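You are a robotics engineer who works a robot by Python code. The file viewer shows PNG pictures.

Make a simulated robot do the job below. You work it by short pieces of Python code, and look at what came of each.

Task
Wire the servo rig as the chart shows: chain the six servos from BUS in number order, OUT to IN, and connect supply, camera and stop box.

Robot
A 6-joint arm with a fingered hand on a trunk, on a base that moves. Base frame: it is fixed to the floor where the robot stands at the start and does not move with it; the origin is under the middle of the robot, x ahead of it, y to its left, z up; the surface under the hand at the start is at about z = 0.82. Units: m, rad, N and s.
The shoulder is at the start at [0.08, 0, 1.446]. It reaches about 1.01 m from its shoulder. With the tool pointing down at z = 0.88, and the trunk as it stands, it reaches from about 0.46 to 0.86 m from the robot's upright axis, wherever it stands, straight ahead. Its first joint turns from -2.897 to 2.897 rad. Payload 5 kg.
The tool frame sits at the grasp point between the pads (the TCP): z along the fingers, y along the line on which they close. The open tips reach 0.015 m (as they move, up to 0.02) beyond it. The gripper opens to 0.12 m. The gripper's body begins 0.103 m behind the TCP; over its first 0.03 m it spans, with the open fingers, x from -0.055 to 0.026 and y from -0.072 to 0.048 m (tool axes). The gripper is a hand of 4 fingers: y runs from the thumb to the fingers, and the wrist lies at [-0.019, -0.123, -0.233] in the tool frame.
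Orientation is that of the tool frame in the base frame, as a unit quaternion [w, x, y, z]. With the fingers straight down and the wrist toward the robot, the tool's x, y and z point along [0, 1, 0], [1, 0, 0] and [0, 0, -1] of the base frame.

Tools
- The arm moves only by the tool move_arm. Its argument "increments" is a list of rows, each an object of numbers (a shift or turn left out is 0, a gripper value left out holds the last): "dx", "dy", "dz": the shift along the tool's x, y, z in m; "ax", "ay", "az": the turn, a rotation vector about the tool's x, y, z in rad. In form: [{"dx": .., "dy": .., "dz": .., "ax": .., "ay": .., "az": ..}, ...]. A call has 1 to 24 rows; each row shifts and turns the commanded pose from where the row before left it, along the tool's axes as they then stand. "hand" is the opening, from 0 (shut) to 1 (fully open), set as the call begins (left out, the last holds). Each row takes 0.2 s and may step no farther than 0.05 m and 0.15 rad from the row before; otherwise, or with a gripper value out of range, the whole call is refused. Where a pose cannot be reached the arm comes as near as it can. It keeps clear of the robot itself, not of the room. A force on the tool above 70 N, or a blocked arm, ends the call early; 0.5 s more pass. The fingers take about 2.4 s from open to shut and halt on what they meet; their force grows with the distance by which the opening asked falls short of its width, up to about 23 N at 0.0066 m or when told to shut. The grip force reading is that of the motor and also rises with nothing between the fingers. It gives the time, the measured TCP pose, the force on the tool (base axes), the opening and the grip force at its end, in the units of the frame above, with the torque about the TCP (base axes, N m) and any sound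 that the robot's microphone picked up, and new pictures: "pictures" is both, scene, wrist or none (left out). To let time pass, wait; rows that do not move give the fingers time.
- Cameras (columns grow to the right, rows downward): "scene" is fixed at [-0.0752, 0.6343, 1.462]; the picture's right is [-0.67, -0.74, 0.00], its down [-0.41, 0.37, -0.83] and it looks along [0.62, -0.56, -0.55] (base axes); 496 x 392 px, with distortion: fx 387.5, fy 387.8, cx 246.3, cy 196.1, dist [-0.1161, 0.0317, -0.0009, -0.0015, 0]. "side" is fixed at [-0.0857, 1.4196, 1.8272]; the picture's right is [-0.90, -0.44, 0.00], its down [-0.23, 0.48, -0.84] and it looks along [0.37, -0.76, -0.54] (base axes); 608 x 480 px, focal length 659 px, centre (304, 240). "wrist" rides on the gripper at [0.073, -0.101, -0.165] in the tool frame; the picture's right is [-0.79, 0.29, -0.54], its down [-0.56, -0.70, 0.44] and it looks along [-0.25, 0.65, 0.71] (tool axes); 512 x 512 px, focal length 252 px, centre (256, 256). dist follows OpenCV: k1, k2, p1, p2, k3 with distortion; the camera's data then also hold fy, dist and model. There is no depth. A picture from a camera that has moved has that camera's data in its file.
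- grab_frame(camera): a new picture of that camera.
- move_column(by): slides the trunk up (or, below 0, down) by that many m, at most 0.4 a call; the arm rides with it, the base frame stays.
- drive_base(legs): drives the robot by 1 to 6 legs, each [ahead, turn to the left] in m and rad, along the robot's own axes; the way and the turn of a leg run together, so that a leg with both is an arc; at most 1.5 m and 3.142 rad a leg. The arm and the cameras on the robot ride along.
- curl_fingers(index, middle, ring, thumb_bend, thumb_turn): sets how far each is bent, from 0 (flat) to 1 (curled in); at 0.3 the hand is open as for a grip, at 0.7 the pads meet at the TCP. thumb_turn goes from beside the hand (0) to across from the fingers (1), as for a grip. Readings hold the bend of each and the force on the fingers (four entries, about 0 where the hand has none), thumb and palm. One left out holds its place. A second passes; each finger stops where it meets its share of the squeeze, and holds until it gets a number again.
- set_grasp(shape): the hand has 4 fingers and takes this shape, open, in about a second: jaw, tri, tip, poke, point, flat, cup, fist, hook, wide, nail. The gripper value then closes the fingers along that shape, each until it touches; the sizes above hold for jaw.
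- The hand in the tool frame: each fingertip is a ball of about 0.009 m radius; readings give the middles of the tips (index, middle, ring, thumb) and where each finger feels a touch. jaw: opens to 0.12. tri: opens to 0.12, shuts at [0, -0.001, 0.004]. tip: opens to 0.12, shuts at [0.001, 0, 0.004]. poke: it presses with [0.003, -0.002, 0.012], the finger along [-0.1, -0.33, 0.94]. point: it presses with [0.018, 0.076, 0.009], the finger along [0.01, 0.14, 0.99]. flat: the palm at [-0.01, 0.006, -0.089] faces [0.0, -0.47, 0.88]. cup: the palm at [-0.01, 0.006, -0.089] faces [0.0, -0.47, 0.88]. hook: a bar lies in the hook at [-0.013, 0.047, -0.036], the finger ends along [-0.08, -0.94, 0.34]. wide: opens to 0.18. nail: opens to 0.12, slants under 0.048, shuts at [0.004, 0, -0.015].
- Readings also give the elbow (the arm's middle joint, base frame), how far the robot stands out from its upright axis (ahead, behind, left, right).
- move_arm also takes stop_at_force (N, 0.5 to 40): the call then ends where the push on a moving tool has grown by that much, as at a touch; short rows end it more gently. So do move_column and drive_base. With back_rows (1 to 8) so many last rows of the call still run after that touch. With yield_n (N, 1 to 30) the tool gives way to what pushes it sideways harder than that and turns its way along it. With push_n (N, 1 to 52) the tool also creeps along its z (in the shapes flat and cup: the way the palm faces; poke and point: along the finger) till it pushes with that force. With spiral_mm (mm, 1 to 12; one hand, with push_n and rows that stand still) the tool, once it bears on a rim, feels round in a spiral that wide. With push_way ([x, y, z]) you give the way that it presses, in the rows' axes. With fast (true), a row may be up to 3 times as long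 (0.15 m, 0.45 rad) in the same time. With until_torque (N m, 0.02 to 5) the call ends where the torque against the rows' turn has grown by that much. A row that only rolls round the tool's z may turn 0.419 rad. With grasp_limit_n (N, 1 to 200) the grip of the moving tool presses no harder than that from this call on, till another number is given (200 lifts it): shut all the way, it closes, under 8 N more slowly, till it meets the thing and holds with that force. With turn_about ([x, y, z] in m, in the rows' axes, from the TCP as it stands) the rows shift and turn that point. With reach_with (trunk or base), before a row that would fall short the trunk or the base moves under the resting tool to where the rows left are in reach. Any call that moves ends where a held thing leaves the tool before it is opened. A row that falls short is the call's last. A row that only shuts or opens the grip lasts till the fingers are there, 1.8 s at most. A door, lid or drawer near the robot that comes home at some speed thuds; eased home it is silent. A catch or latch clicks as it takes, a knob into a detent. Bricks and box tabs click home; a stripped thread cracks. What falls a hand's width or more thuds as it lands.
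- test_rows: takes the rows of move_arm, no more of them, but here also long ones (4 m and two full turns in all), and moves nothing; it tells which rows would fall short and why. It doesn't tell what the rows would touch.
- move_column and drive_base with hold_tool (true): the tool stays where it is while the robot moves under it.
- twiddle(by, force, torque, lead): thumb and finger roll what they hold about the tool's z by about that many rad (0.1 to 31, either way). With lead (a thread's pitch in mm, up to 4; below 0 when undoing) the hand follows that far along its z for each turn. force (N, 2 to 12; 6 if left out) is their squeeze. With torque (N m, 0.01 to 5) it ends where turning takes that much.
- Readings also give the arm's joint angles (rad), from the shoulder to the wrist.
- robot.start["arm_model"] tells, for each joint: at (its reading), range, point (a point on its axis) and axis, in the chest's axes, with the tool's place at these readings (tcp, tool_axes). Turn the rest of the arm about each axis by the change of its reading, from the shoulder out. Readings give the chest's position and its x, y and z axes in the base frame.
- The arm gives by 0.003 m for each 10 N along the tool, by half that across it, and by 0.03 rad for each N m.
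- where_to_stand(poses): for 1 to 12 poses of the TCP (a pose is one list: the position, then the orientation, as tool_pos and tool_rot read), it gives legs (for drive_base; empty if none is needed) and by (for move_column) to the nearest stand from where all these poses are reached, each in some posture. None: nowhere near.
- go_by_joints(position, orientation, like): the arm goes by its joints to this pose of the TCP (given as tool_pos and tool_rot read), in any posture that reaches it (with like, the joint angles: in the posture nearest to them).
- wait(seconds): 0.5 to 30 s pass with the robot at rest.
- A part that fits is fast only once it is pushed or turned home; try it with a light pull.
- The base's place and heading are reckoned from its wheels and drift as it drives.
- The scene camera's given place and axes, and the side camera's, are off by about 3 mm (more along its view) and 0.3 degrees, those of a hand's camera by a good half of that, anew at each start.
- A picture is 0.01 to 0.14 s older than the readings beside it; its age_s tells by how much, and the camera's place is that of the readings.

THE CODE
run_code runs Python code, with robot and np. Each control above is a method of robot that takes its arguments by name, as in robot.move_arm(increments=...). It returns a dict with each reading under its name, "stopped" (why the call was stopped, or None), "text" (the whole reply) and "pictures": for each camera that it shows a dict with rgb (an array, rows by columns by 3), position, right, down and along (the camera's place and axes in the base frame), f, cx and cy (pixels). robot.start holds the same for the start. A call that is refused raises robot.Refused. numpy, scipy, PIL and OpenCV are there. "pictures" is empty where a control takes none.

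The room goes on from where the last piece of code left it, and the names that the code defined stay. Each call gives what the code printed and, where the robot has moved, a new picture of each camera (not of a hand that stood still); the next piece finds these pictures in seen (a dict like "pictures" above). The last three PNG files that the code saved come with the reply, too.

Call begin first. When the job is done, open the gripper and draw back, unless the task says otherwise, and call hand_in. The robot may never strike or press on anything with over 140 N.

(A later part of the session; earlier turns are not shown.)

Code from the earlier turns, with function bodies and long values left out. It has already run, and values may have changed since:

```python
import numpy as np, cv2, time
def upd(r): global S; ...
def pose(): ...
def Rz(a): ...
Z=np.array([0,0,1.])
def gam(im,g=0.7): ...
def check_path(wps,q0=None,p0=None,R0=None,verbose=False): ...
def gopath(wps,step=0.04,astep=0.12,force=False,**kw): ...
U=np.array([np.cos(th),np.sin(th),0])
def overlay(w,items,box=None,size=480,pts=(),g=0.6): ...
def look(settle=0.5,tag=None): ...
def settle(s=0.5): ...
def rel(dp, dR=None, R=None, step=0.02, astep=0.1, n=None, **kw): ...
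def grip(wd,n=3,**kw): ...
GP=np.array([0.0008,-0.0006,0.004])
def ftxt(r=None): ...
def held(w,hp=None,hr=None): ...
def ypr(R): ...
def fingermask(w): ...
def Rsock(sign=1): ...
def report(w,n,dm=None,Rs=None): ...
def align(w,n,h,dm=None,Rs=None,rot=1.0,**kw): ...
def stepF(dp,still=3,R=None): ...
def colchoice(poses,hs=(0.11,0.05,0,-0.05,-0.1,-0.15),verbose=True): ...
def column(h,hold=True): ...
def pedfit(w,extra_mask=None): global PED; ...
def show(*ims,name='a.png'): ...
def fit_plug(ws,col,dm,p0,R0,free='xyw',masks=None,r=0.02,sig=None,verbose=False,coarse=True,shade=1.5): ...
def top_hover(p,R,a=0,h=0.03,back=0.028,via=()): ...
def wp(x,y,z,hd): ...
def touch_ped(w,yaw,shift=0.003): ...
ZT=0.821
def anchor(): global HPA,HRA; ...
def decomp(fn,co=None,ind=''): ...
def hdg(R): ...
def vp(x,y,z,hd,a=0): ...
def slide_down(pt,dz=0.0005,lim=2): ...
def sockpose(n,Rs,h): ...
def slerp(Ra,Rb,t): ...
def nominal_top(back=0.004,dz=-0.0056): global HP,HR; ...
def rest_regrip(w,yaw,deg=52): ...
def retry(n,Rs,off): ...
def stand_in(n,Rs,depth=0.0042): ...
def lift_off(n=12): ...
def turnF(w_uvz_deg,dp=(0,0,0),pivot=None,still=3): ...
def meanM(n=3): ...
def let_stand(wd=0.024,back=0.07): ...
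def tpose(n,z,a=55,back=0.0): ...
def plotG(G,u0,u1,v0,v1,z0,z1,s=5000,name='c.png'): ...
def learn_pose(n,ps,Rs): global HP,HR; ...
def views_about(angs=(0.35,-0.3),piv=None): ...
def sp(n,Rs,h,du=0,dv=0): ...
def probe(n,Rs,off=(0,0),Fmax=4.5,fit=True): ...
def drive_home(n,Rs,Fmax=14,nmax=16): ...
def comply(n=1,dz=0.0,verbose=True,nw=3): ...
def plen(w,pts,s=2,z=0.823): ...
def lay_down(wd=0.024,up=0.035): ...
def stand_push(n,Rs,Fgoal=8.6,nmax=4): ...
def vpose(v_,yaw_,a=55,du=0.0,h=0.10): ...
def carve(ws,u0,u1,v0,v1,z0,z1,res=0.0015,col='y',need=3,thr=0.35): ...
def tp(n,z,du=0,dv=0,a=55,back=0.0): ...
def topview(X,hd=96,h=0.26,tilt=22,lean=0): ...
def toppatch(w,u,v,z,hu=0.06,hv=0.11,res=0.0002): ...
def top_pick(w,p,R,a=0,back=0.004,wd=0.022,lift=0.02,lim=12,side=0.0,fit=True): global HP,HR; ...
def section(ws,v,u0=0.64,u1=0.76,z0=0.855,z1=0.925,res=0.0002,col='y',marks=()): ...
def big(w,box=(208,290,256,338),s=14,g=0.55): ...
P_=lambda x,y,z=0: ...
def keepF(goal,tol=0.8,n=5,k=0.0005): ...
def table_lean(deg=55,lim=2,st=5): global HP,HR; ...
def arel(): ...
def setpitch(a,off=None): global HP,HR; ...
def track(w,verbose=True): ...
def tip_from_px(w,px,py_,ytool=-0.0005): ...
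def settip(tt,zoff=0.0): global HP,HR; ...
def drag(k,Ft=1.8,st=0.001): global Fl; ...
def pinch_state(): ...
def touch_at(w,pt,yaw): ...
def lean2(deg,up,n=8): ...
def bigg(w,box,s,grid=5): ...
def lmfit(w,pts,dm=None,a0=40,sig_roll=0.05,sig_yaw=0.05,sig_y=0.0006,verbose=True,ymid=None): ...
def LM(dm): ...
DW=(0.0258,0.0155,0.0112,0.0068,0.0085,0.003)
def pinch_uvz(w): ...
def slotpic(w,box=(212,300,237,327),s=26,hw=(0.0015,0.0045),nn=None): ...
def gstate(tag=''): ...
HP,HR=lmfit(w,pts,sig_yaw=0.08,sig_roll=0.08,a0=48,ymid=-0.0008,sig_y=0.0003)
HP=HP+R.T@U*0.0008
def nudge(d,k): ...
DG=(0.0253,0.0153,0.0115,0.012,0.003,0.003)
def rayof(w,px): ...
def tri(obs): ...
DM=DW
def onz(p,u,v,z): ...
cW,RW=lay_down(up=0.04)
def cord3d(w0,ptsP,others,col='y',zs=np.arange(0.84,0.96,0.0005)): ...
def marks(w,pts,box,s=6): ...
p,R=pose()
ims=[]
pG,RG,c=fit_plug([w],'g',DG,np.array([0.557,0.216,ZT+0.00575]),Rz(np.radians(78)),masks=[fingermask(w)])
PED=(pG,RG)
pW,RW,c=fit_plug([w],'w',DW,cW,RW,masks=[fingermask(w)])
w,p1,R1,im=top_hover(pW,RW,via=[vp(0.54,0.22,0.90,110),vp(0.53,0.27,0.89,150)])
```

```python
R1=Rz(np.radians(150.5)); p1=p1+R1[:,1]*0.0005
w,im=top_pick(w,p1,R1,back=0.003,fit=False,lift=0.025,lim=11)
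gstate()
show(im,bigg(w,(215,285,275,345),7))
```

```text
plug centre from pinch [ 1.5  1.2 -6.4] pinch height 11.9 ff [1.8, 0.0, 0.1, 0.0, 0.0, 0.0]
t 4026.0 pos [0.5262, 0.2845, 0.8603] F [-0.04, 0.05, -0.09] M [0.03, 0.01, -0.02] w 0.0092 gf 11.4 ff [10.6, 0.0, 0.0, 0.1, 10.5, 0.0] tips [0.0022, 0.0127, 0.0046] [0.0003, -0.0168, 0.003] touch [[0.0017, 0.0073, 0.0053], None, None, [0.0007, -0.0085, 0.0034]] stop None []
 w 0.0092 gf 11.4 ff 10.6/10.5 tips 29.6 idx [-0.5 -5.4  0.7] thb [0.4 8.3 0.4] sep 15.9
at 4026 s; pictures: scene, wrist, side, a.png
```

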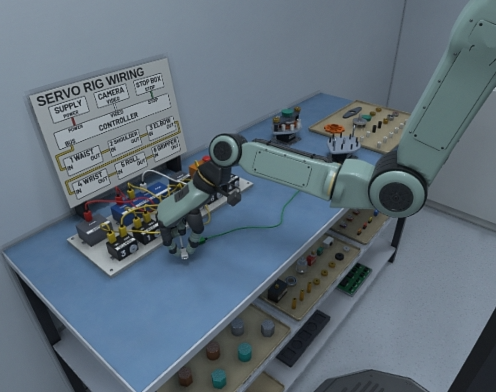

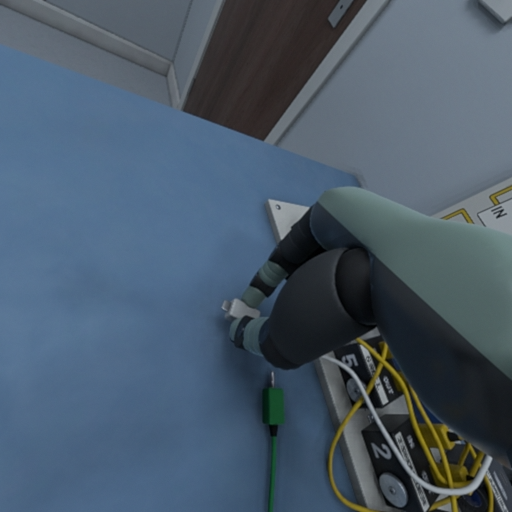

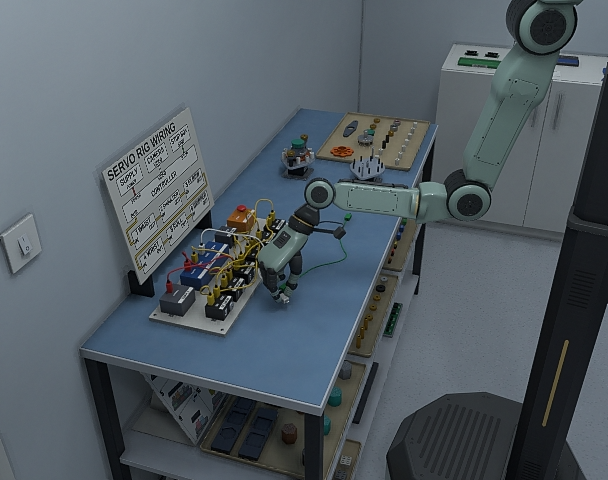

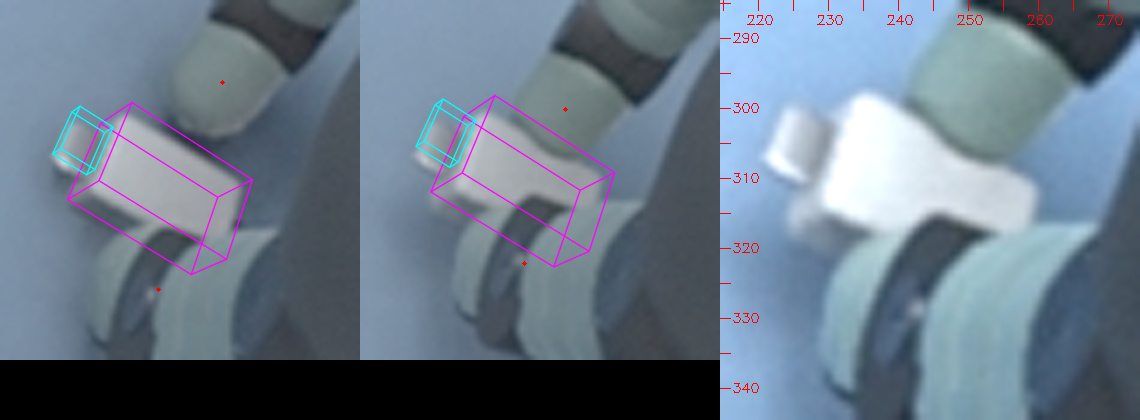

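```python
HP=HP+np.array([0.0006,-0.0006,0])
yaw=np.radians(81)
Rt=Rz(yaw)@HR.T; pt=PED[0]+Z*0.012
gopath([wp(0.53,0.25,0.872,130),wp(0.545,0.21,0.872,95),(pt+Z*0.02-Rt@HP-Rz(yaw)[:,0]*0.014,Rt)],step=0.012,astep=0.08)
w=look(); gstate()
pG2,RG2,c=fit_plug([w],'g',DG,PED[0],PED[1],masks=[fingermask(w)],coarse=False)
print(pG2,ypr(RG2),c)
show(overlay(w,[held(w)+(DM,),PED+(DG,)],(185,265,295,375),size=500),gam(w['rgb']))
```

```text
w 0.0092 gf 11.1 ff 10.6/10.5 tips 29.6 idx [ 0.  -5.2  0.5] thb [1.3 7.7 1.5] sep 16.6
[0.5566 0.2156 0.8267] [79.8356 -0.      0.    ] 58.103054445230136
at 4030 s; pictures: scene, wrist, side, a.png
```

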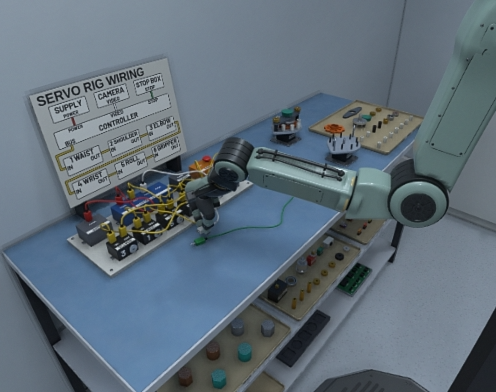

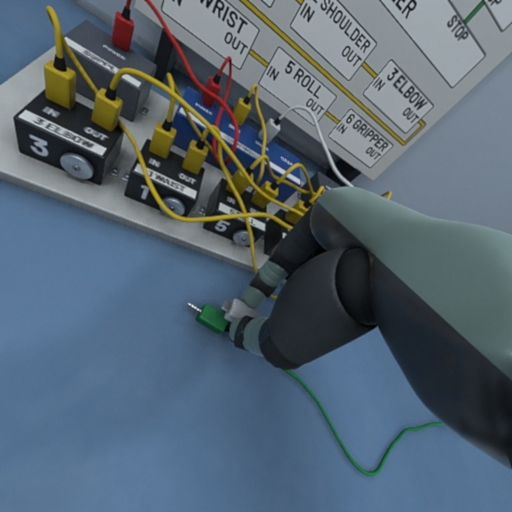

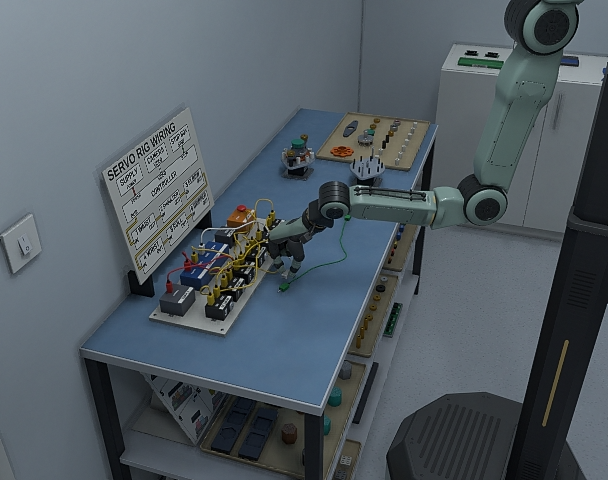

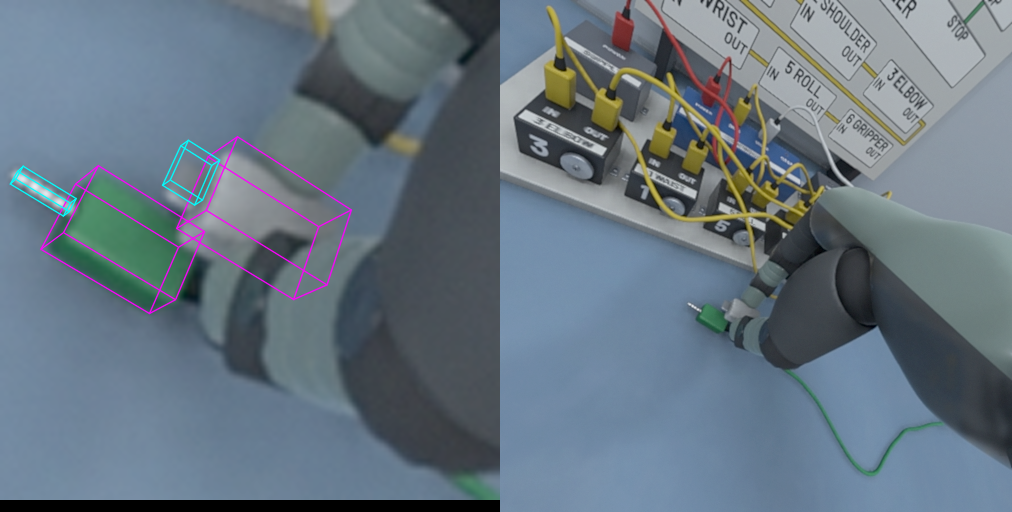

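```python
show(bigg(w,(212,285,272,345),12),overlay(w,[held(w)+(DM,)],(212,285,272,345),size=720))
```

```text
at 4030 s; pictures: a.png
```

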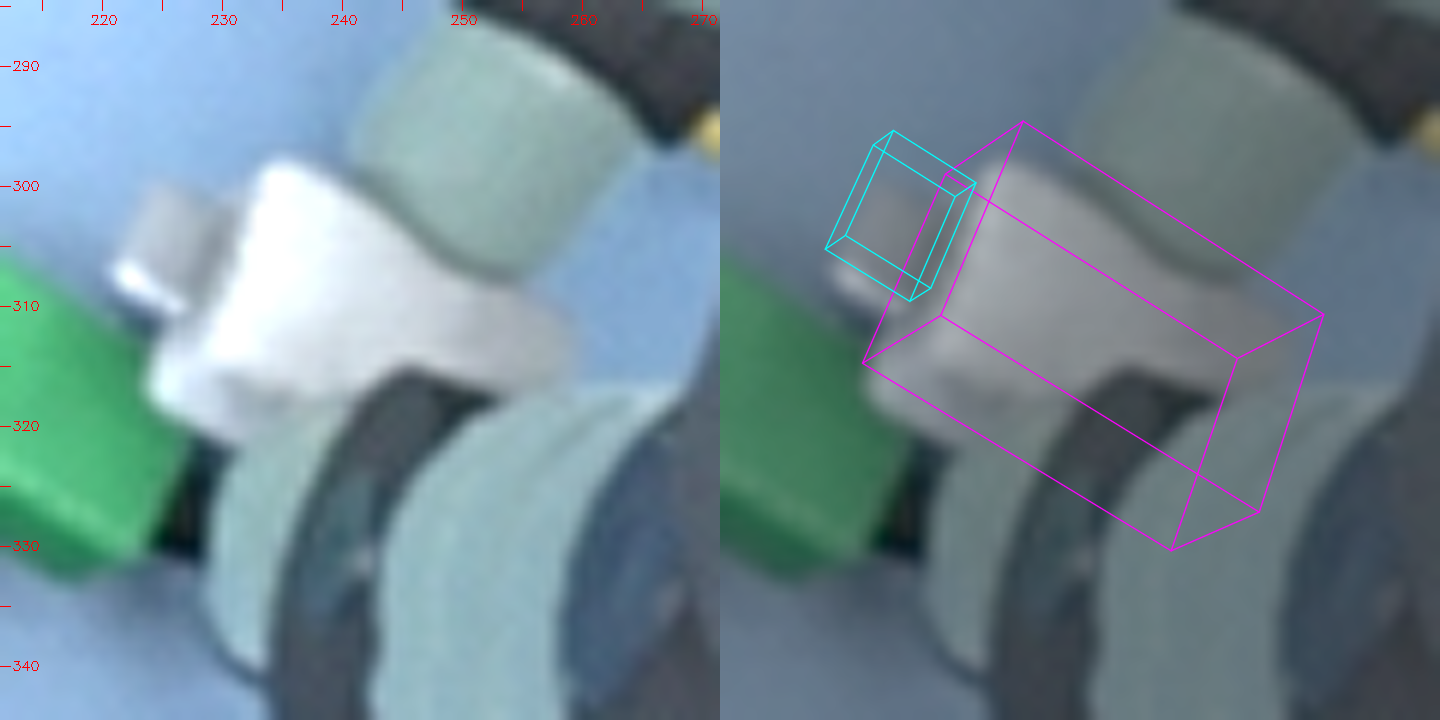

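```python
decomp(LM); decomp(lmfit)
L_=LM(DW)
pts=[(L_['ff'],(234.5,296.8)),(L_['fn'],(228.2,313.5)),(L_['fnb'],(222.7,317.6)),(L_['rf'],(260.8,311.5)),(L_['tf'],(224.2,299)),(L_['tn'],(220.5,306.8))]
```

```text
def LM (dm)
  h=(dm[2]/2); wd=(dm[1]/2); l=(dm[0]/2); return dict(ff=(l,-wd,h),fn=(l,wd,h),rf=(-l,-wd,h),rn=(-l,wd,h),fnb=(l,wd,-h),rfb=(-l,-wd,-h),tf=((l+dm[3]),(-dm[4]/2),(dm[5]/2)),tn=((l+dm[3]),(dm[4]/2),(dm[5]/2)),tip=((l+dm[3]),0,0));
def lmfit (w, pts, dm=None, a0=40, sig_roll=0.05, sig_yaw=0.05, sig_y=0.0006, verbose=True, ymid=None)
  if(dm)NOT_N>L40; >L42; L40: L42: dm=dm; _=tool_of(w); p=_0; R=_1; ft=np.array(S['fingertips']); mid=((ft[0]+ft[3])/2); if(ymid)NONE>L170; mid[1]=ymid; L170: L214: for(pts)>L232; q=it; >L214; L232: q=q; P=np.array([]); L294: for(pts)>L312; q=it; >L294; L312: q=q; X=np.array([],float); mk=<fn>; f=<fn>; s=least_squares(f,[0.005,0,0,np.radians(a0),0,0],x_scale=(0.001, 0.001, 0.001, 0.05, 0.05, 0.05)); _=mk(s.x); hp=_0; hr=_1; if(verbose)FALSE>L752; print('centre from tips-mid',(s.x[None:3]*1000).round(1),('a_rel %.1f roll %.1f yaw %.1f'%tuple(np.degrees(s.x[3:None]))),'res px',(s.fun[None:-3]*0.4).round(1)); L752: return (hp,hr); (mid); q=DM;
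at 4030 s; pictures: none, as the robot has not moved
```

```python
HP,HR=lmfit(w,pts,ymid=-0.0008,sig_y=0.0005,sig_yaw=0.08,sig_roll=0.08,a0=0)
print(HP,GP)
i0=overlay(w,[held(w)+(DM,)],(212,285,272,345),size=360)
PED=((pG+pG2)/2,RG2)
w,pt,im=touch_ped(w,yaw,shift=0.004)
gstate(); ftxt()
show(i0,im,bigg(w,(212,285,272,345),6))
```

```text
centre from tips-mid [  1.2  -0.1 -10.1] a_rel 4.6 roll -0.0 yaw 1.3 res px [ 0.2  0.3  0.  -0.2  0.1  0.1  0.   0.  -0.1 -0.5 -0.2  0.4]
[ 0.0016 -0.0007  0.014 ] [ 0.0008 -0.0006  0.004 ]
set down at [ 0.4  0.  -3.8] [10.9, 0.1, 0.1, 0.0, 10.9, 0.1]
 w 0.0121 gf 11.3 ff 10.9/10.9 tips 29.6 idx [-1.2 -5.8 -0.6] thb [-1.3  8.4  0.4] sep 15.4
t 4035.3 pos [0.558, 0.218, 0.8489] F [-0.2, 0.19, 1.3] M [-0.03, -0.05, 0.0] w 0.0121 gf 11.3 ff [10.9, 0.1, 0.1, 0.0, 10.9, 0.1] tips [0.0021, 0.0139, 0.0055] [0.0008, -0.0156, 0.0033] touch [[0.0009, 0.0081, 0.0049], None, None, [-0.0005, -0.0072, 0.0037]] stop None []
at 4035 s; pictures: scene, wrist, side, a.png
```

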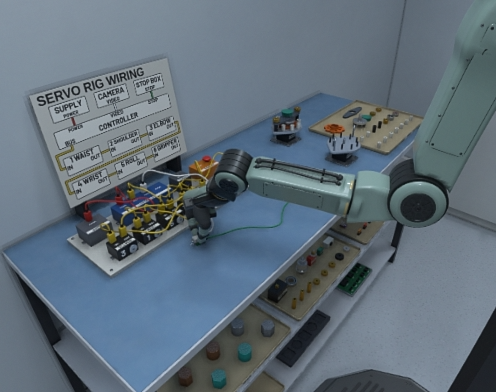

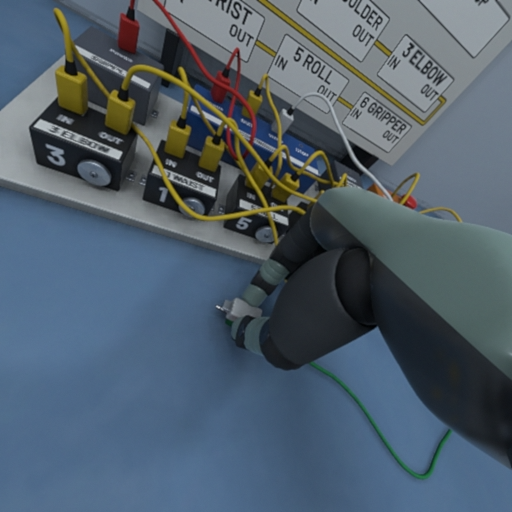

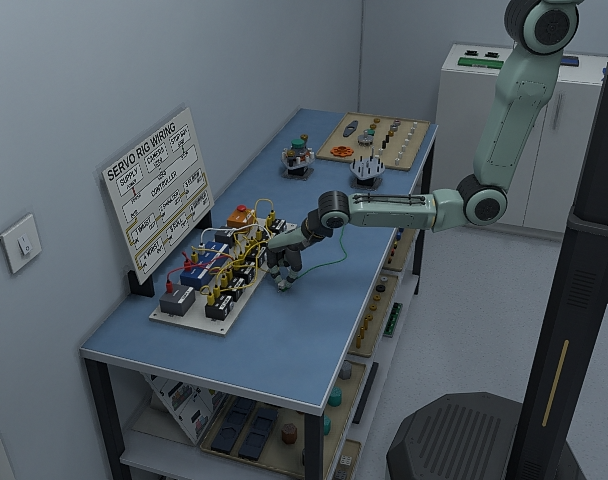

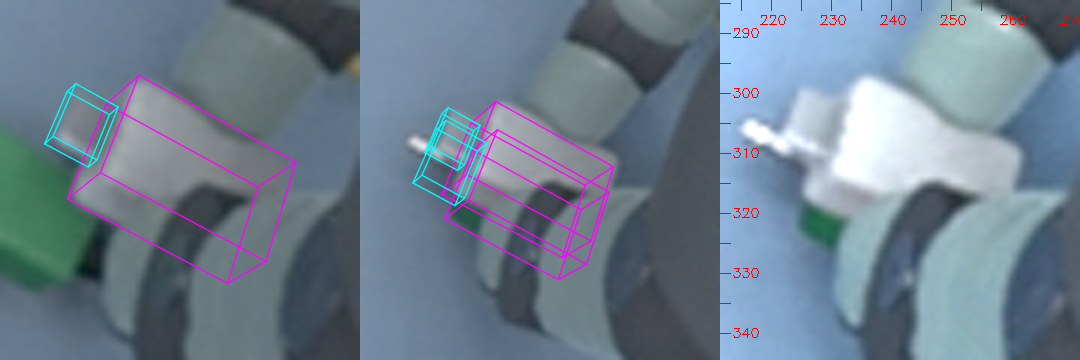

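```python
slide_down(pt)
w=look(); i0=bigg(w,(212,285,272,345),6); gstate()
w=lean2(26,0); i1=bigg(w,(212,285,272,345),6); gstate()
show(i0,i1,gam(w['rgb']))
```

```text
slide 2.5/6.4 2.7/5.6 0.5/2.9 1.3/2.0 1.6/1.5 pinch over centre -0.8 [1.5, 0.0, 0.0, 0.1, 1.7, 0.0]
 w 0.0099 gf 2.2 ff 1.6/1.8 tips 30.4 idx [-0.4 -6.   0.5] thb [-0.4  7.7 -0.3] sep 16.8
t 4044.1 pos [0.5583, 0.2166, 0.8406] F [-0.04, 0.18, 0.08] M [-0.01, 0.0, 0.01] w 0.0113 gf 1.7 ff [1.5, 0.0, 0.0, 0.1, 1.4, 0.1] tips [0.0011, 0.0131, 0.0046] [0.0, -0.0172, 0.003] touch [[0.001, 0.007, 0.0052], None, None, [0.0011, -0.0093, 0.0038]] stop None []
 w 0.0113 gf 1.7 ff 1.5/1.4 tips 30.4 idx [-0.1 -6.1  0.6] thb [1.1 7.9 0.8] sep 16.4
at 4044 s; pictures: scene, wrist, side, a.png
```

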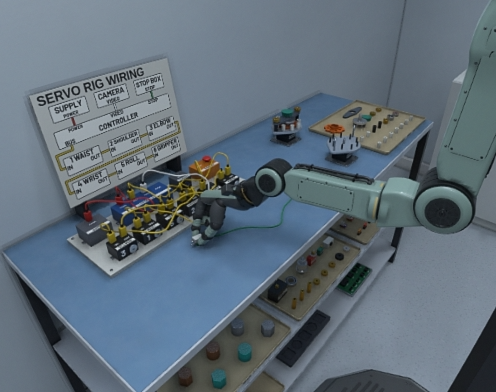

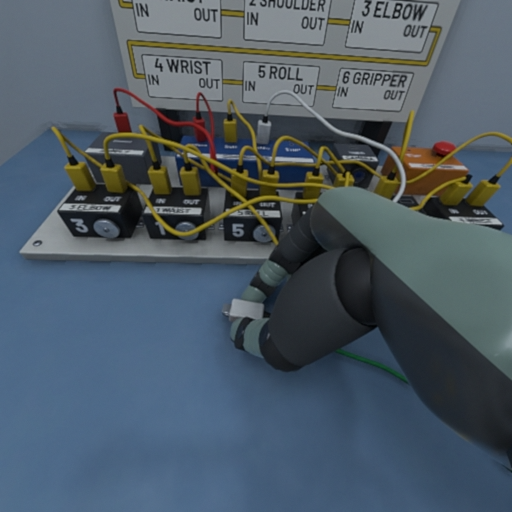

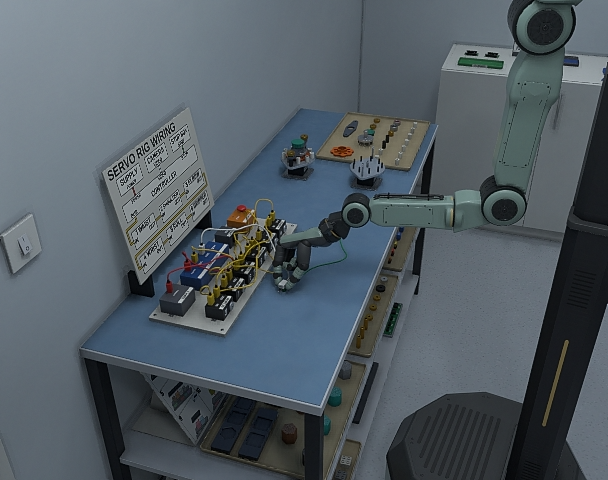

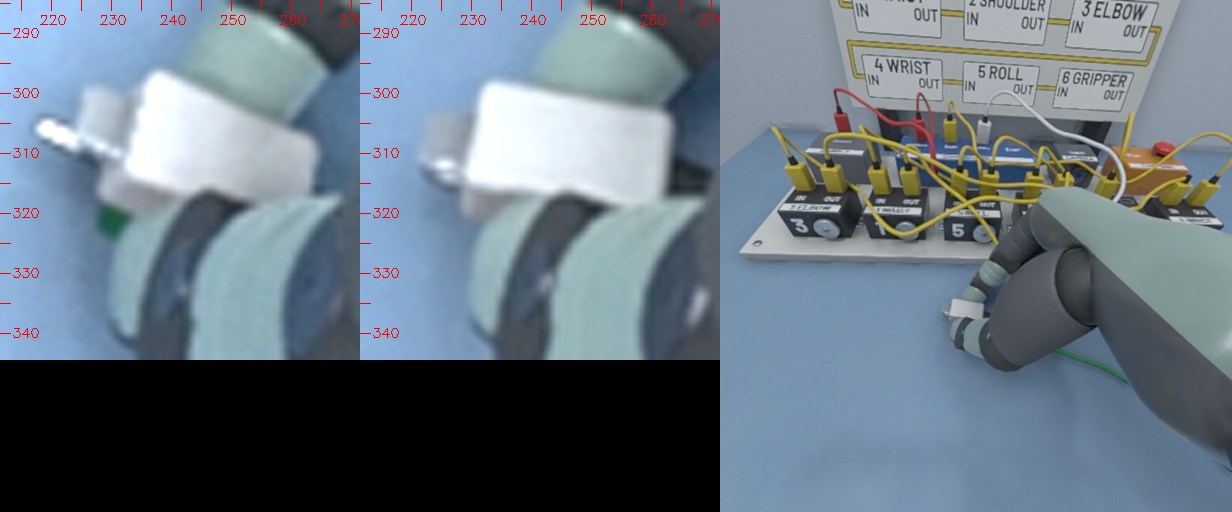

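```python
w=lean2(25,-0.0005); i0=bigg(w,(212,285,272,345),6); gstate()
p,R=pose(); print('pinch over centre %.1f'%(((p+R@GP)[2]-pt[2])*1000))
for i in range(2):
    F=stepF((0,0,-0.0007)); p,R=pose(); print(F.round(1),'%.1f'%(((p+R@GP)[2]-pt[2])*1000))
w=look(); gstate()
show(i0,bigg(w,(212,285,272,345),12))
```

```text
LEAN not reachable (5.409218803064576e-09, np.float64(0.39624495281758565), np.float64(0.9226088449307003), array([-0.1162, -0.0767,  0.    ,  1.3588,  1.1357, -0.5266, -0.1528]))
Traceback (most recent call last):
  File "code466", line 1, in <module>
    w=lean2(25,-0.0005); i0=bigg(w,(212,285,272,345),6); gstate()
                            ~~~~^^^^^^^^^^^^^^^^^^^^^^^
  File "code374", line 2, in bigg
    im=big(w,box,s).copy()
       ~~~^^^^^^^^^
  File "code221", line 4, in big
    c=w['rgb'][box[1]:box[3],box[0]:box[2]].astype(np.float32)/255
      ~^^^^^^^
TypeError: 'NoneType' object is not subscriptable
at 4044 s; pictures: none, as the robot has not moved
```

```python
p,R=pose(); print('lean now',np.degrees(np.arccos(-R[2,2])))
w=lean2(21,-0.0005)
if w is not None:
    i0=bigg(w,(212,285,272,345),6); gstate()
    p,R=pose(); print('pinch over centre %.1f'%(((p+R@GP)[2]-pt[2])*1000))
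    for i in range(2):
        F=stepF((0,0,-0.0007)); p,R=pose(); print(F.round(1),'%.1f'%(((p+R@GP)[2]-pt[2])*1000))
    w=look(); gstate()
    show(i0,bigg(w,(212,285,272,345),12))
```

```text
lean now 30.865407767642065
t 4046.7 pos [0.5572, 0.2154, 0.8396] F [-0.31, -0.19, 0.01] M [-0.01, -0.01, 0.02] w 0.0097 gf 2.0 ff [1.6, 0.0, 0.0, 0.0, 1.7, 0.0] tips [0.0027, 0.0124, 0.0055] [0.0006, -0.0156, 0.0043] touch [[0.0021, 0.0061, 0.0037], None, None, [0.0004, -0.01, 0.0044]] stop None []
 w 0.0097 gf 2.0 ff 1.6/1.7 tips 28.1 idx [-0.6 -6.3 -1.8] thb [-0.2  5.6  0.1] sep 16.2
pinch over centre -1.0
[0.3 0.  1.2] -2.9
[-0.1  0.2  0.5] -3.0
 w 0.0097 gf 1.9 ff 1.9/1.6 tips 28.1 idx [-0.7 -4.7 -1.1] thb [ 0.7  4.9 -0.6] sep 18.4
at 4049 s; pictures: scene, wrist, side, a.png
```

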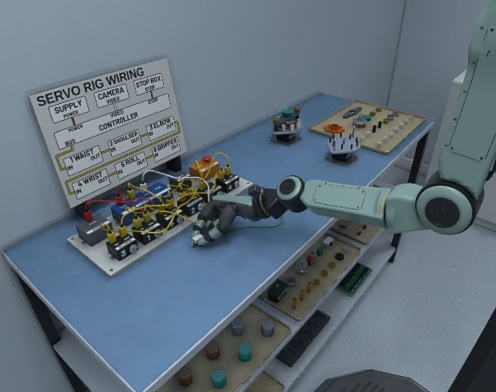

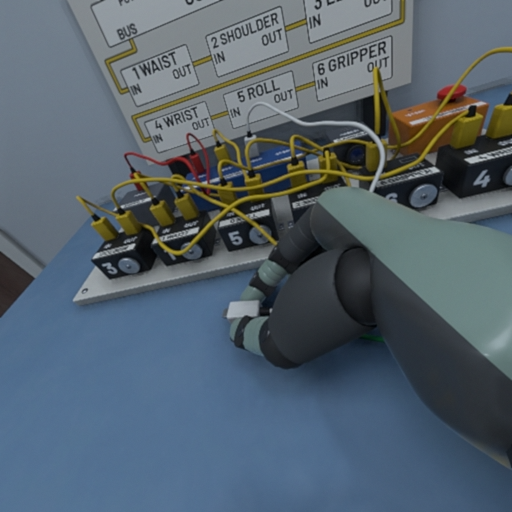

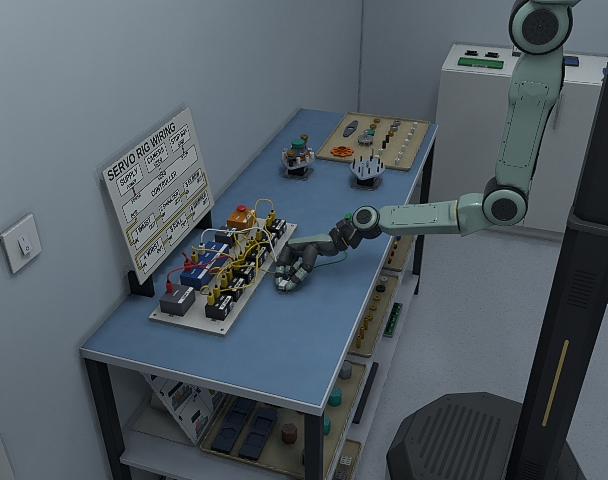

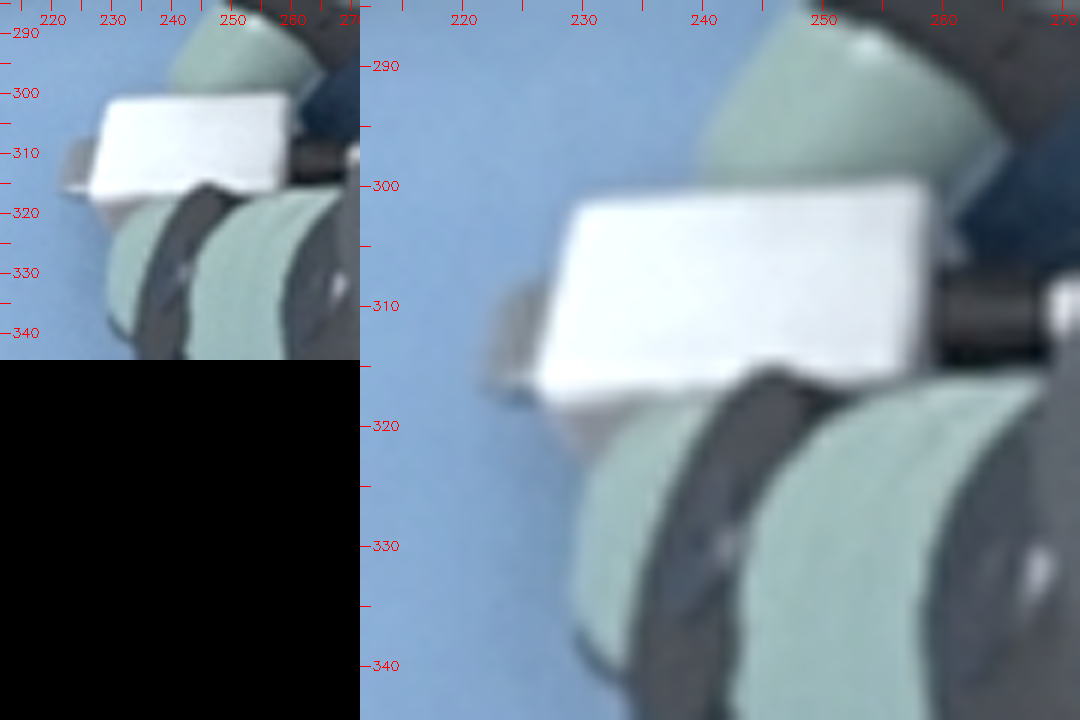

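```python
for lim in (4,7,11):
    upd(robot.move_arm(increments=[{}]*4,hand=0,grasp_limit_n=lim)); gstate(str(lim))
rel(Z*0.02,step=0.003)
w=look(); gstate('lifted'); ftxt()
show(bigg(w,(212,285,272,345),14))
```

```text
4 w 0.0064 gf 4.0 ff 4.4/4.2 tips 27.0 idx [-0.9 -4.9 -1. ] thb [ 0.7  6.6 -0.2] sep 15.3
7 w 0.0049 gf 7.1 ff 7.3/7.5 tips 26.7 idx [-0.6 -5.3 -2.6] thb [ 0.8  5.6 -0.6] sep 15.6
11 w 0.0062 gf 11.5 ff 11.8/11.7 tips 26.2 idx [ 0.1 -4.2 -1.1] thb [-0.7  6.   0.9] sep 16.0
lifted w 0.0062 gf 10.9 ff 11.4/11.6 tips 26.5 idx [ 0.4 -4.6 -1.3] thb [1.5 5.7 0.5] sep 16.0
t 4054.3 pos [0.5576, 0.2168, 0.8589] F [0.04, -0.13, 0.24] M [-0.04, 0.01, -0.02] w 0.0062 gf 10.9 ff [11.4, 0.0, 0.0, 0.0, 11.6, 0.0] tips [0.002, 0.0104, 0.0053] [-0.0011, -0.0158, 0.0029] touch [[0.0024, 0.0058, 0.004], None, None, [0.0004, -0.0101, 0.0034]] stop None []
at 4055 s; pictures: scene, wrist, side, a.png
```

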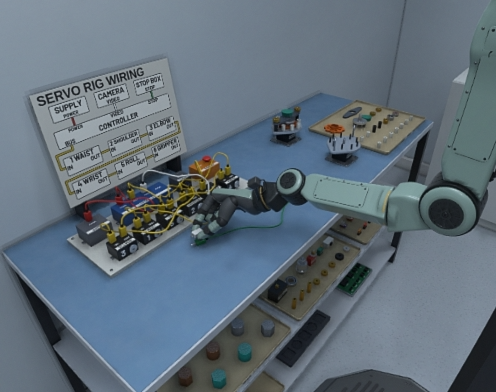

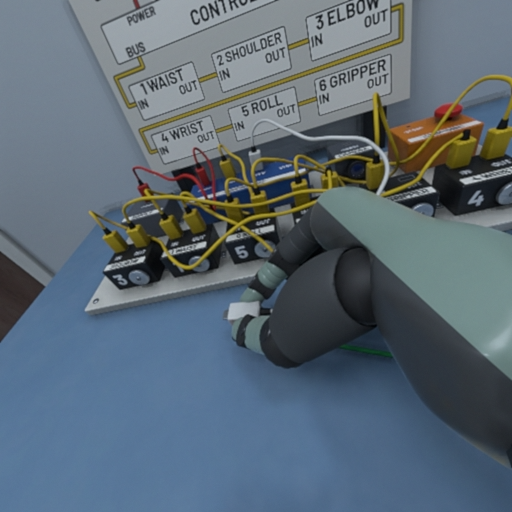

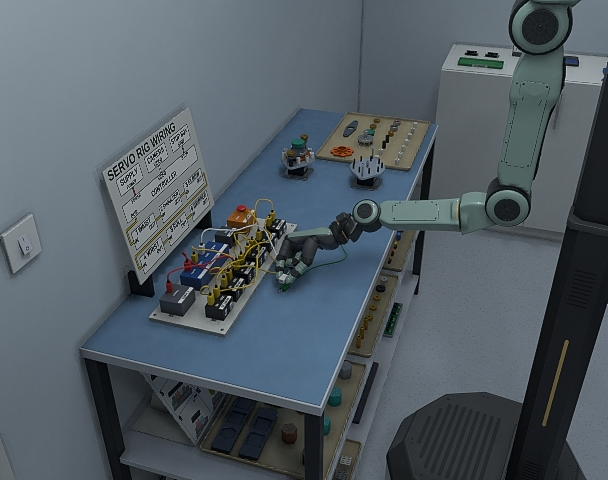

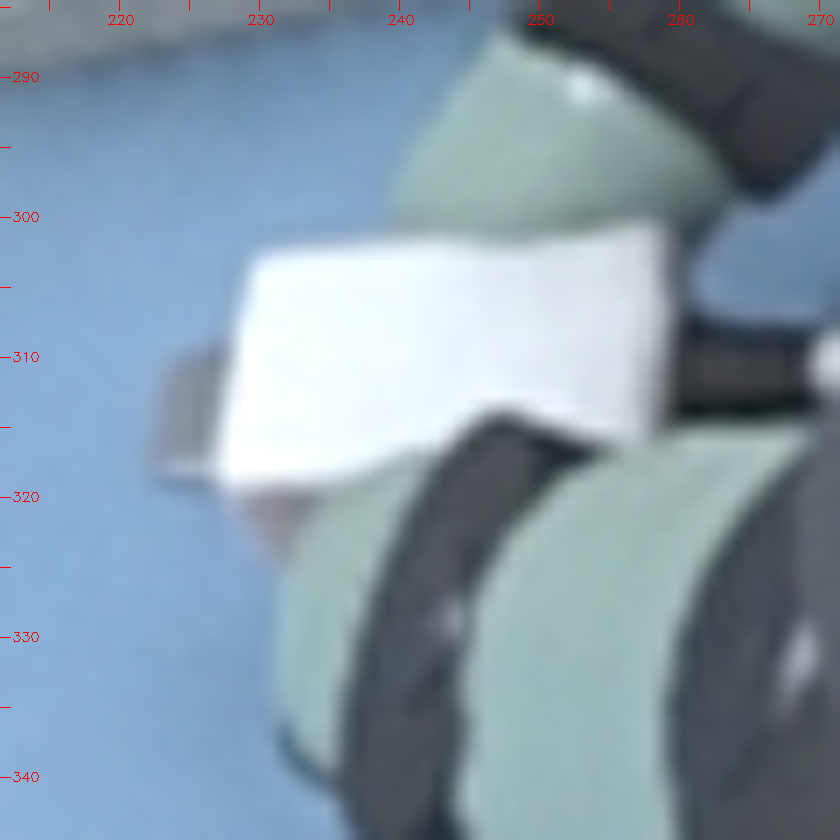

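```python
i0=bigg(w,(212,285,272,345),7)
rel(-Z*0.016,step=0.003,stop_at_force=2)
settle()
for i in range(12):
    F=stepF((0,0,-0.0007)); p,R=pose(); hh=((p+R@GP)[2]-pt[2])*1000
    print(F.round(1),'%.1f'%hh,end=' | ')
    if F[2]>7 or hh<-4.6: break
w=look(); gstate(); i1=bigg(w,(212,285,272,345),7)
show(i0,i1)
```

```text
[-0. -0.  0.] 1.3 | [ 0.  -0.1 -0.2] -1.3 | [-0.1  0.2 -0.1] -0.7 | [-0.6 -0.   0.6] -2.0 | [0.2 0.3 2.1] -2.5 | [-0.6 -0.7  3.4] -2.5 | [-0.3  0.   2.9] -2.6 | [-0.1  0.5  4.9] -3.0 | [0.  0.7 5.2] -2.8 | [-1.3 -0.   7.2] -3.1 |  w 0.0065 gf 11.0 ff 12.2/13.4 tips 27.0 idx [ 0.  -4.5 -1.4] thb [1.2 6.4 1. ] sep 15.9
at 4071 s; pictures: scene, wrist, side, a.png
```

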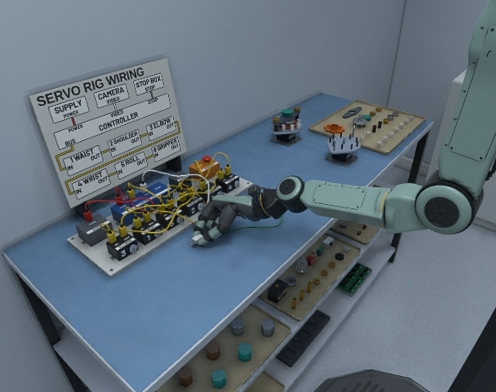

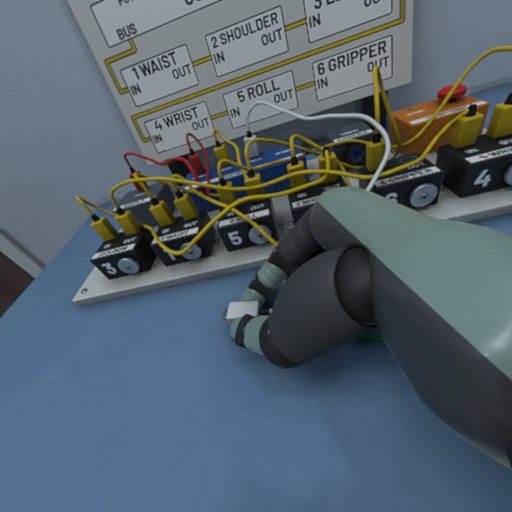

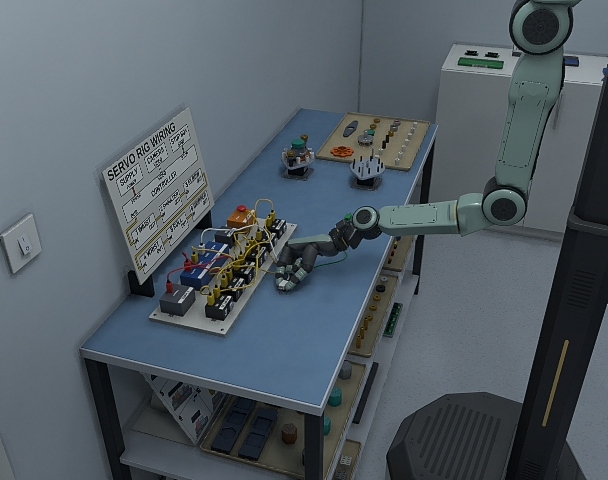

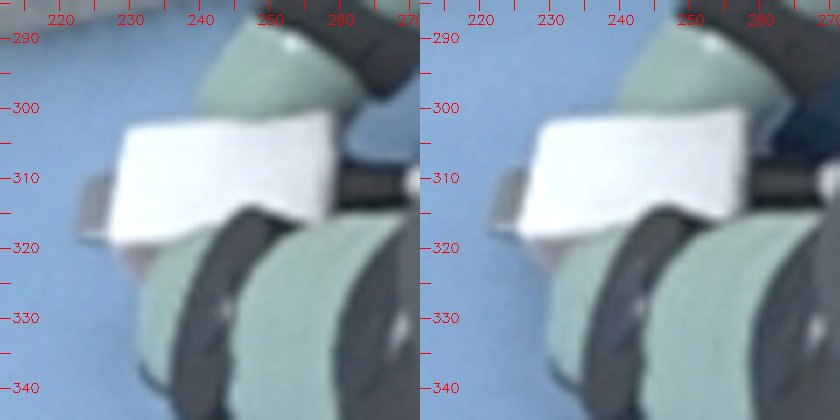

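```python
rel(Z*0.04,step=0.004)
w=look(); gstate('lifted'); ftxt()
show(bigg(w,(216,294,266,330),22))
decomp(anchor); decomp(report); decomp(align); decomp(Rsock); decomp(sockpose); decomp(slotpic)
```

```text
lifted w 0.0064 gf 11.2 ff 11.9/11.9 tips 25.3 idx [-0.8 -4.9 -1.7] thb [0.1 4.4 0.8] sep 15.9
t 4073.5 pos [0.558, 0.2131, 0.8761] F [-0.17, -0.33, -0.22] M [-0.02, 0.02, 0.03] w 0.0064 gf 11.2 ff [11.9, 0.1, 0.1, 0.0, 11.9, 0.0] tips [0.002, 0.0104, 0.0053] [-0.0004, -0.0147, 0.0033] touch [[0.0012, 0.0055, 0.0036], None, None, [-0.0003, -0.0103, 0.0041]] stop None []
def anchor ()
  HPA=HP.copy(); HRA=HR.copy(); return None;
def report (w, n, dm=None, Rs=None)
  if(dm)TRUE>L30; L30: dm=DM; if(Rs)NOT_N>L56; >L58; L56: L58: Rs=Rs; _=tool_of(w); p=_0; R=_1; t=((p+(R@tipof(HP,HR,dm)))-SOCK[n]); e=Rot.from_matrix(((R@HR)@Rs.T)).as_rotvec(); print('tip-socket uvz mm',(p2uv(t)*1000).round(2),'tilt about u,v,z deg',np.degrees(p2uv(e)).round(1)); return (t,e);
def align (w, n, h, dm=None, Rs=None, rot=1.0, **kw)
  if(dm)TRUE>L30; L30: dm=DM; if(Rs)NOT_N>L56; >L58; L56: L58: Rs=Rs; _=tool_of(w); p=_0; R=_1; Rt=(Rs@HR.T); Rt=(rv((Rot.from_matrix((Rt@R.T)).as_rotvec()*rot))@R); return servo_to(*(((SOCK[n]+(Z*h))-(Rt@tipof(HP,HR,dm))),Rt,w),**kw);
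def Rsock (sign=1)
  x=-Z; z=(-U*sign); return np.array([x,np.cross(z,x),z]).T;
def sockpose (n, Rs, h)
  Ri=(Rs@HR.T); return (((SOCK[n]+(Z*h))-(Ri@tipof(HP,HR,DM))),Ri);
def slotpic (w, box=(212, 300, 237, 327), s=26, hw=(0.0015, 0.0045), nn=None)
  if(nn)NOT_N>L20; >L22; L20: L22: nn=nn; im=bigg(w,box,s); im2=im.copy(); L94: for(((1, 1), (1, -1), (-1, -1), (-1, 1)))>L190; _=it; a=_0; b=_1; >L94; L190: ((1, 1), (1, -1), (-1, -1), (-1, 1))+((SOCK[nn]+((U*a)*hw[0]))+((V*b)*hw[1])); c=[]; a=a; b=b; q=(((proj(w,np.array(c))-np.array(box[None:2]))+0.5)*s); cv2.polylines(im2,[q.astype(np.int32)],True,(255, 0, 0),1); return np.hstack([im,im2]); b=?; a=?;
at 4074 s; pictures: scene, wrist, side, a.png
```

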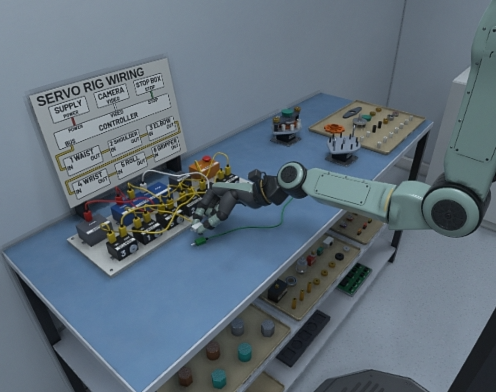

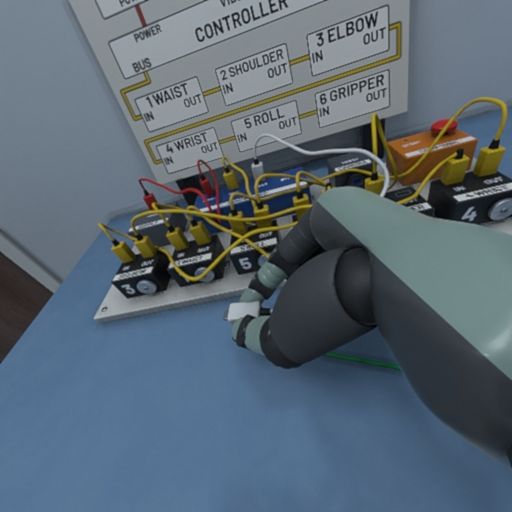

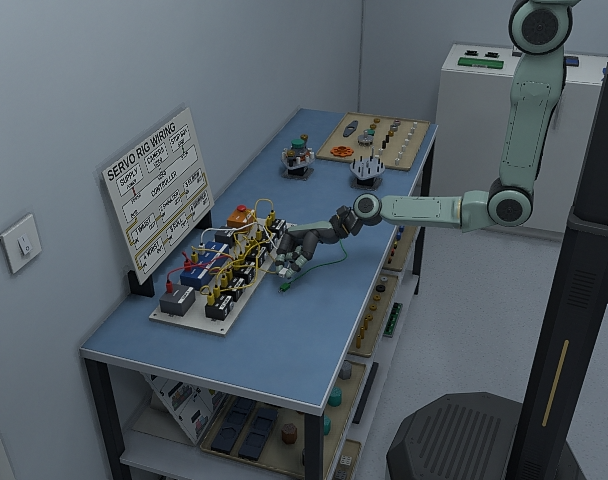

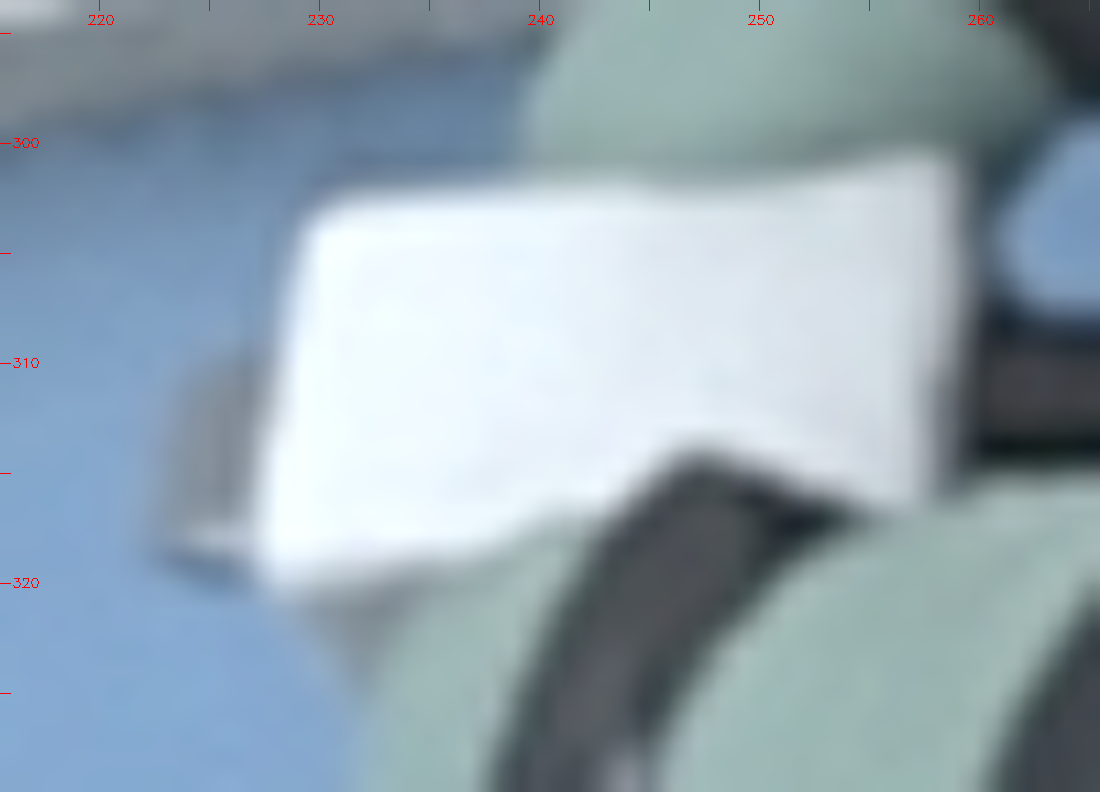

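```python
pts=[(L_['ff'],(229.4,302.4)),(L_['fn'],(226.7,320.3)),(L_['rf'],(258.8,300.3)),(L_['rn'],(257.5,317)),(L_['tf'],(223.5,310)),(L_['tn'],(222.2,318))]
HP,HR=lmfit(w,pts,ymid=-0.0012,sig_y=0.0004,sig_yaw=0.08,sig_roll=0.08,a0=48)
print(HP,(HR.T@(HP-GP))*1000)
anchor()
show(overlay(w,[held(w)+(DM,)],(212,285,272,345),size=600))
n='camV'; RS=Rsock()
a=wp(0.58,0.12,0.94,75); b=sp(n,RS,0.13,-0.17,0.0)
mid=((a[0]+b[0])/2+Z*0.02,slerp(a[1],b[1],0.5))
print(check_path([a,mid,b],verbose=True))
colchoice([a,mid,b,sp(n,RS,0.1,-0.05,0),sp(n,RS,0,0,0)])
```

```text
centre from tips-mid [ 3.5 -0.2 -1.4] a_rel 53.3 roll -5.3 yaw 10.0 res px [ 0.3  0.3 -0.2 -0.5  0.3 -0.5 -0.2  0.4  0.1 -0.4 -0.4  0.8]
[ 0.0018 -0.0015  0.0079] [ 3.8394  0.3991 -1.4834]
   [ 0.07 -0.16  0.    1.82  0.58 -0.8   0.52] 0.0
   [ 0.18  0.02  0.    1.82  0.92 -1.11 -0.76] 0.0
   [ 0.17  0.2   0.    1.77  0.91 -1.48 -1.78] 0.0
(2.6910457551510475e-08, np.float64(0.1877645409017774), np.float64(0.994411005486064), array([ 0.1668,  0.2022,  0.    ,  1.7702,  0.9087, -1.4841, -1.7841]))
0.11 [ 0.13  0.29  0.45  0.73 -0.89]
0.05 [0.11 0.3  0.48 0.71 0.13]
0 [0.12 0.32 0.44 0.63 0.46]
-0.05 [0.15 0.37 0.35 0.55 0.66]
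-0.1 [0.13 0.44 0.27 0.47 0.7 ]
-0.15 [-0.05  0.17  0.19  0.39  0.62]
at 4074 s; pictures: a.png
```

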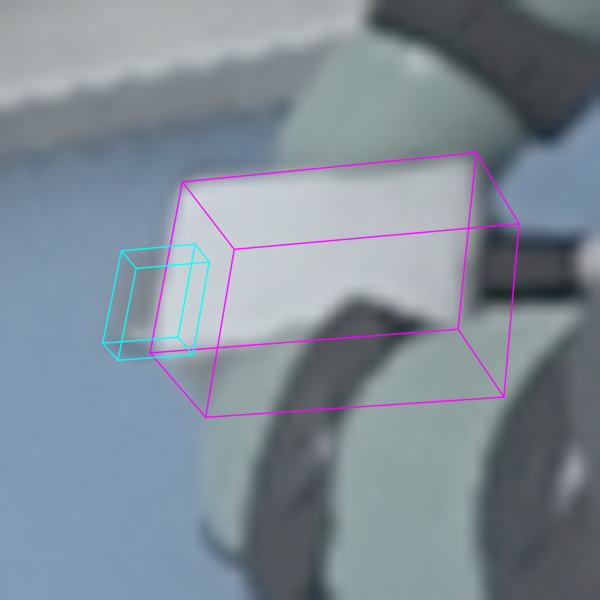

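```python
HP,HR=lmfit(w,pts,ymid=-0.0012,sig_y=0.0004,sig_yaw=0.12,sig_roll=0.04,a0=48)
anchor()
a=wp(0.58,0.14,0.95,75); b=sp(n,RS,0.13,-0.16,0.0)
mid=((a[0]+b[0])/2+Z*0.02,slerp(a[1],b[1],0.5))
column(0.02)
gopath([a,mid,b],step=0.015,astep=0.08,stop_at_force=4)
w=look(); gstate(); ftxt()
show(bigg(w,(212,285,272,345),8),gam(w['rgb']))
```

```text
centre from tips-mid [ 3.5 -0.2 -1.5] a_rel 53.0 roll -3.8 yaw 10.3 res px [ 0.4  0.4 -0.2 -0.7  0.4 -0.4 -0.1  0.3  0.1 -0.3 -0.5  0.8]
 w 0.0064 gf 10.9 ff 11.8/11.8 tips 25.3 idx [-0.3 -4.  -1.3] thb [-0.2  4.3  0.9] sep 17.0
t 4087.4 pos [0.6449, 0.0879, 1.0287] F [-0.22, 0.38, -0.42] M [-0.01, -0.02, 0.03] w 0.0064 gf 10.9 ff [11.8, 0.0, 0.1, 0.0, 11.8, 0.0] tips [0.002, 0.0104, 0.0053] [-0.0004, -0.0147, 0.0033] touch [[0.0017, 0.0064, 0.004], None, None, [-0.0006, -0.0104, 0.0042]] stop None []
at 4087 s; pictures: scene, wrist, side, a.png
```

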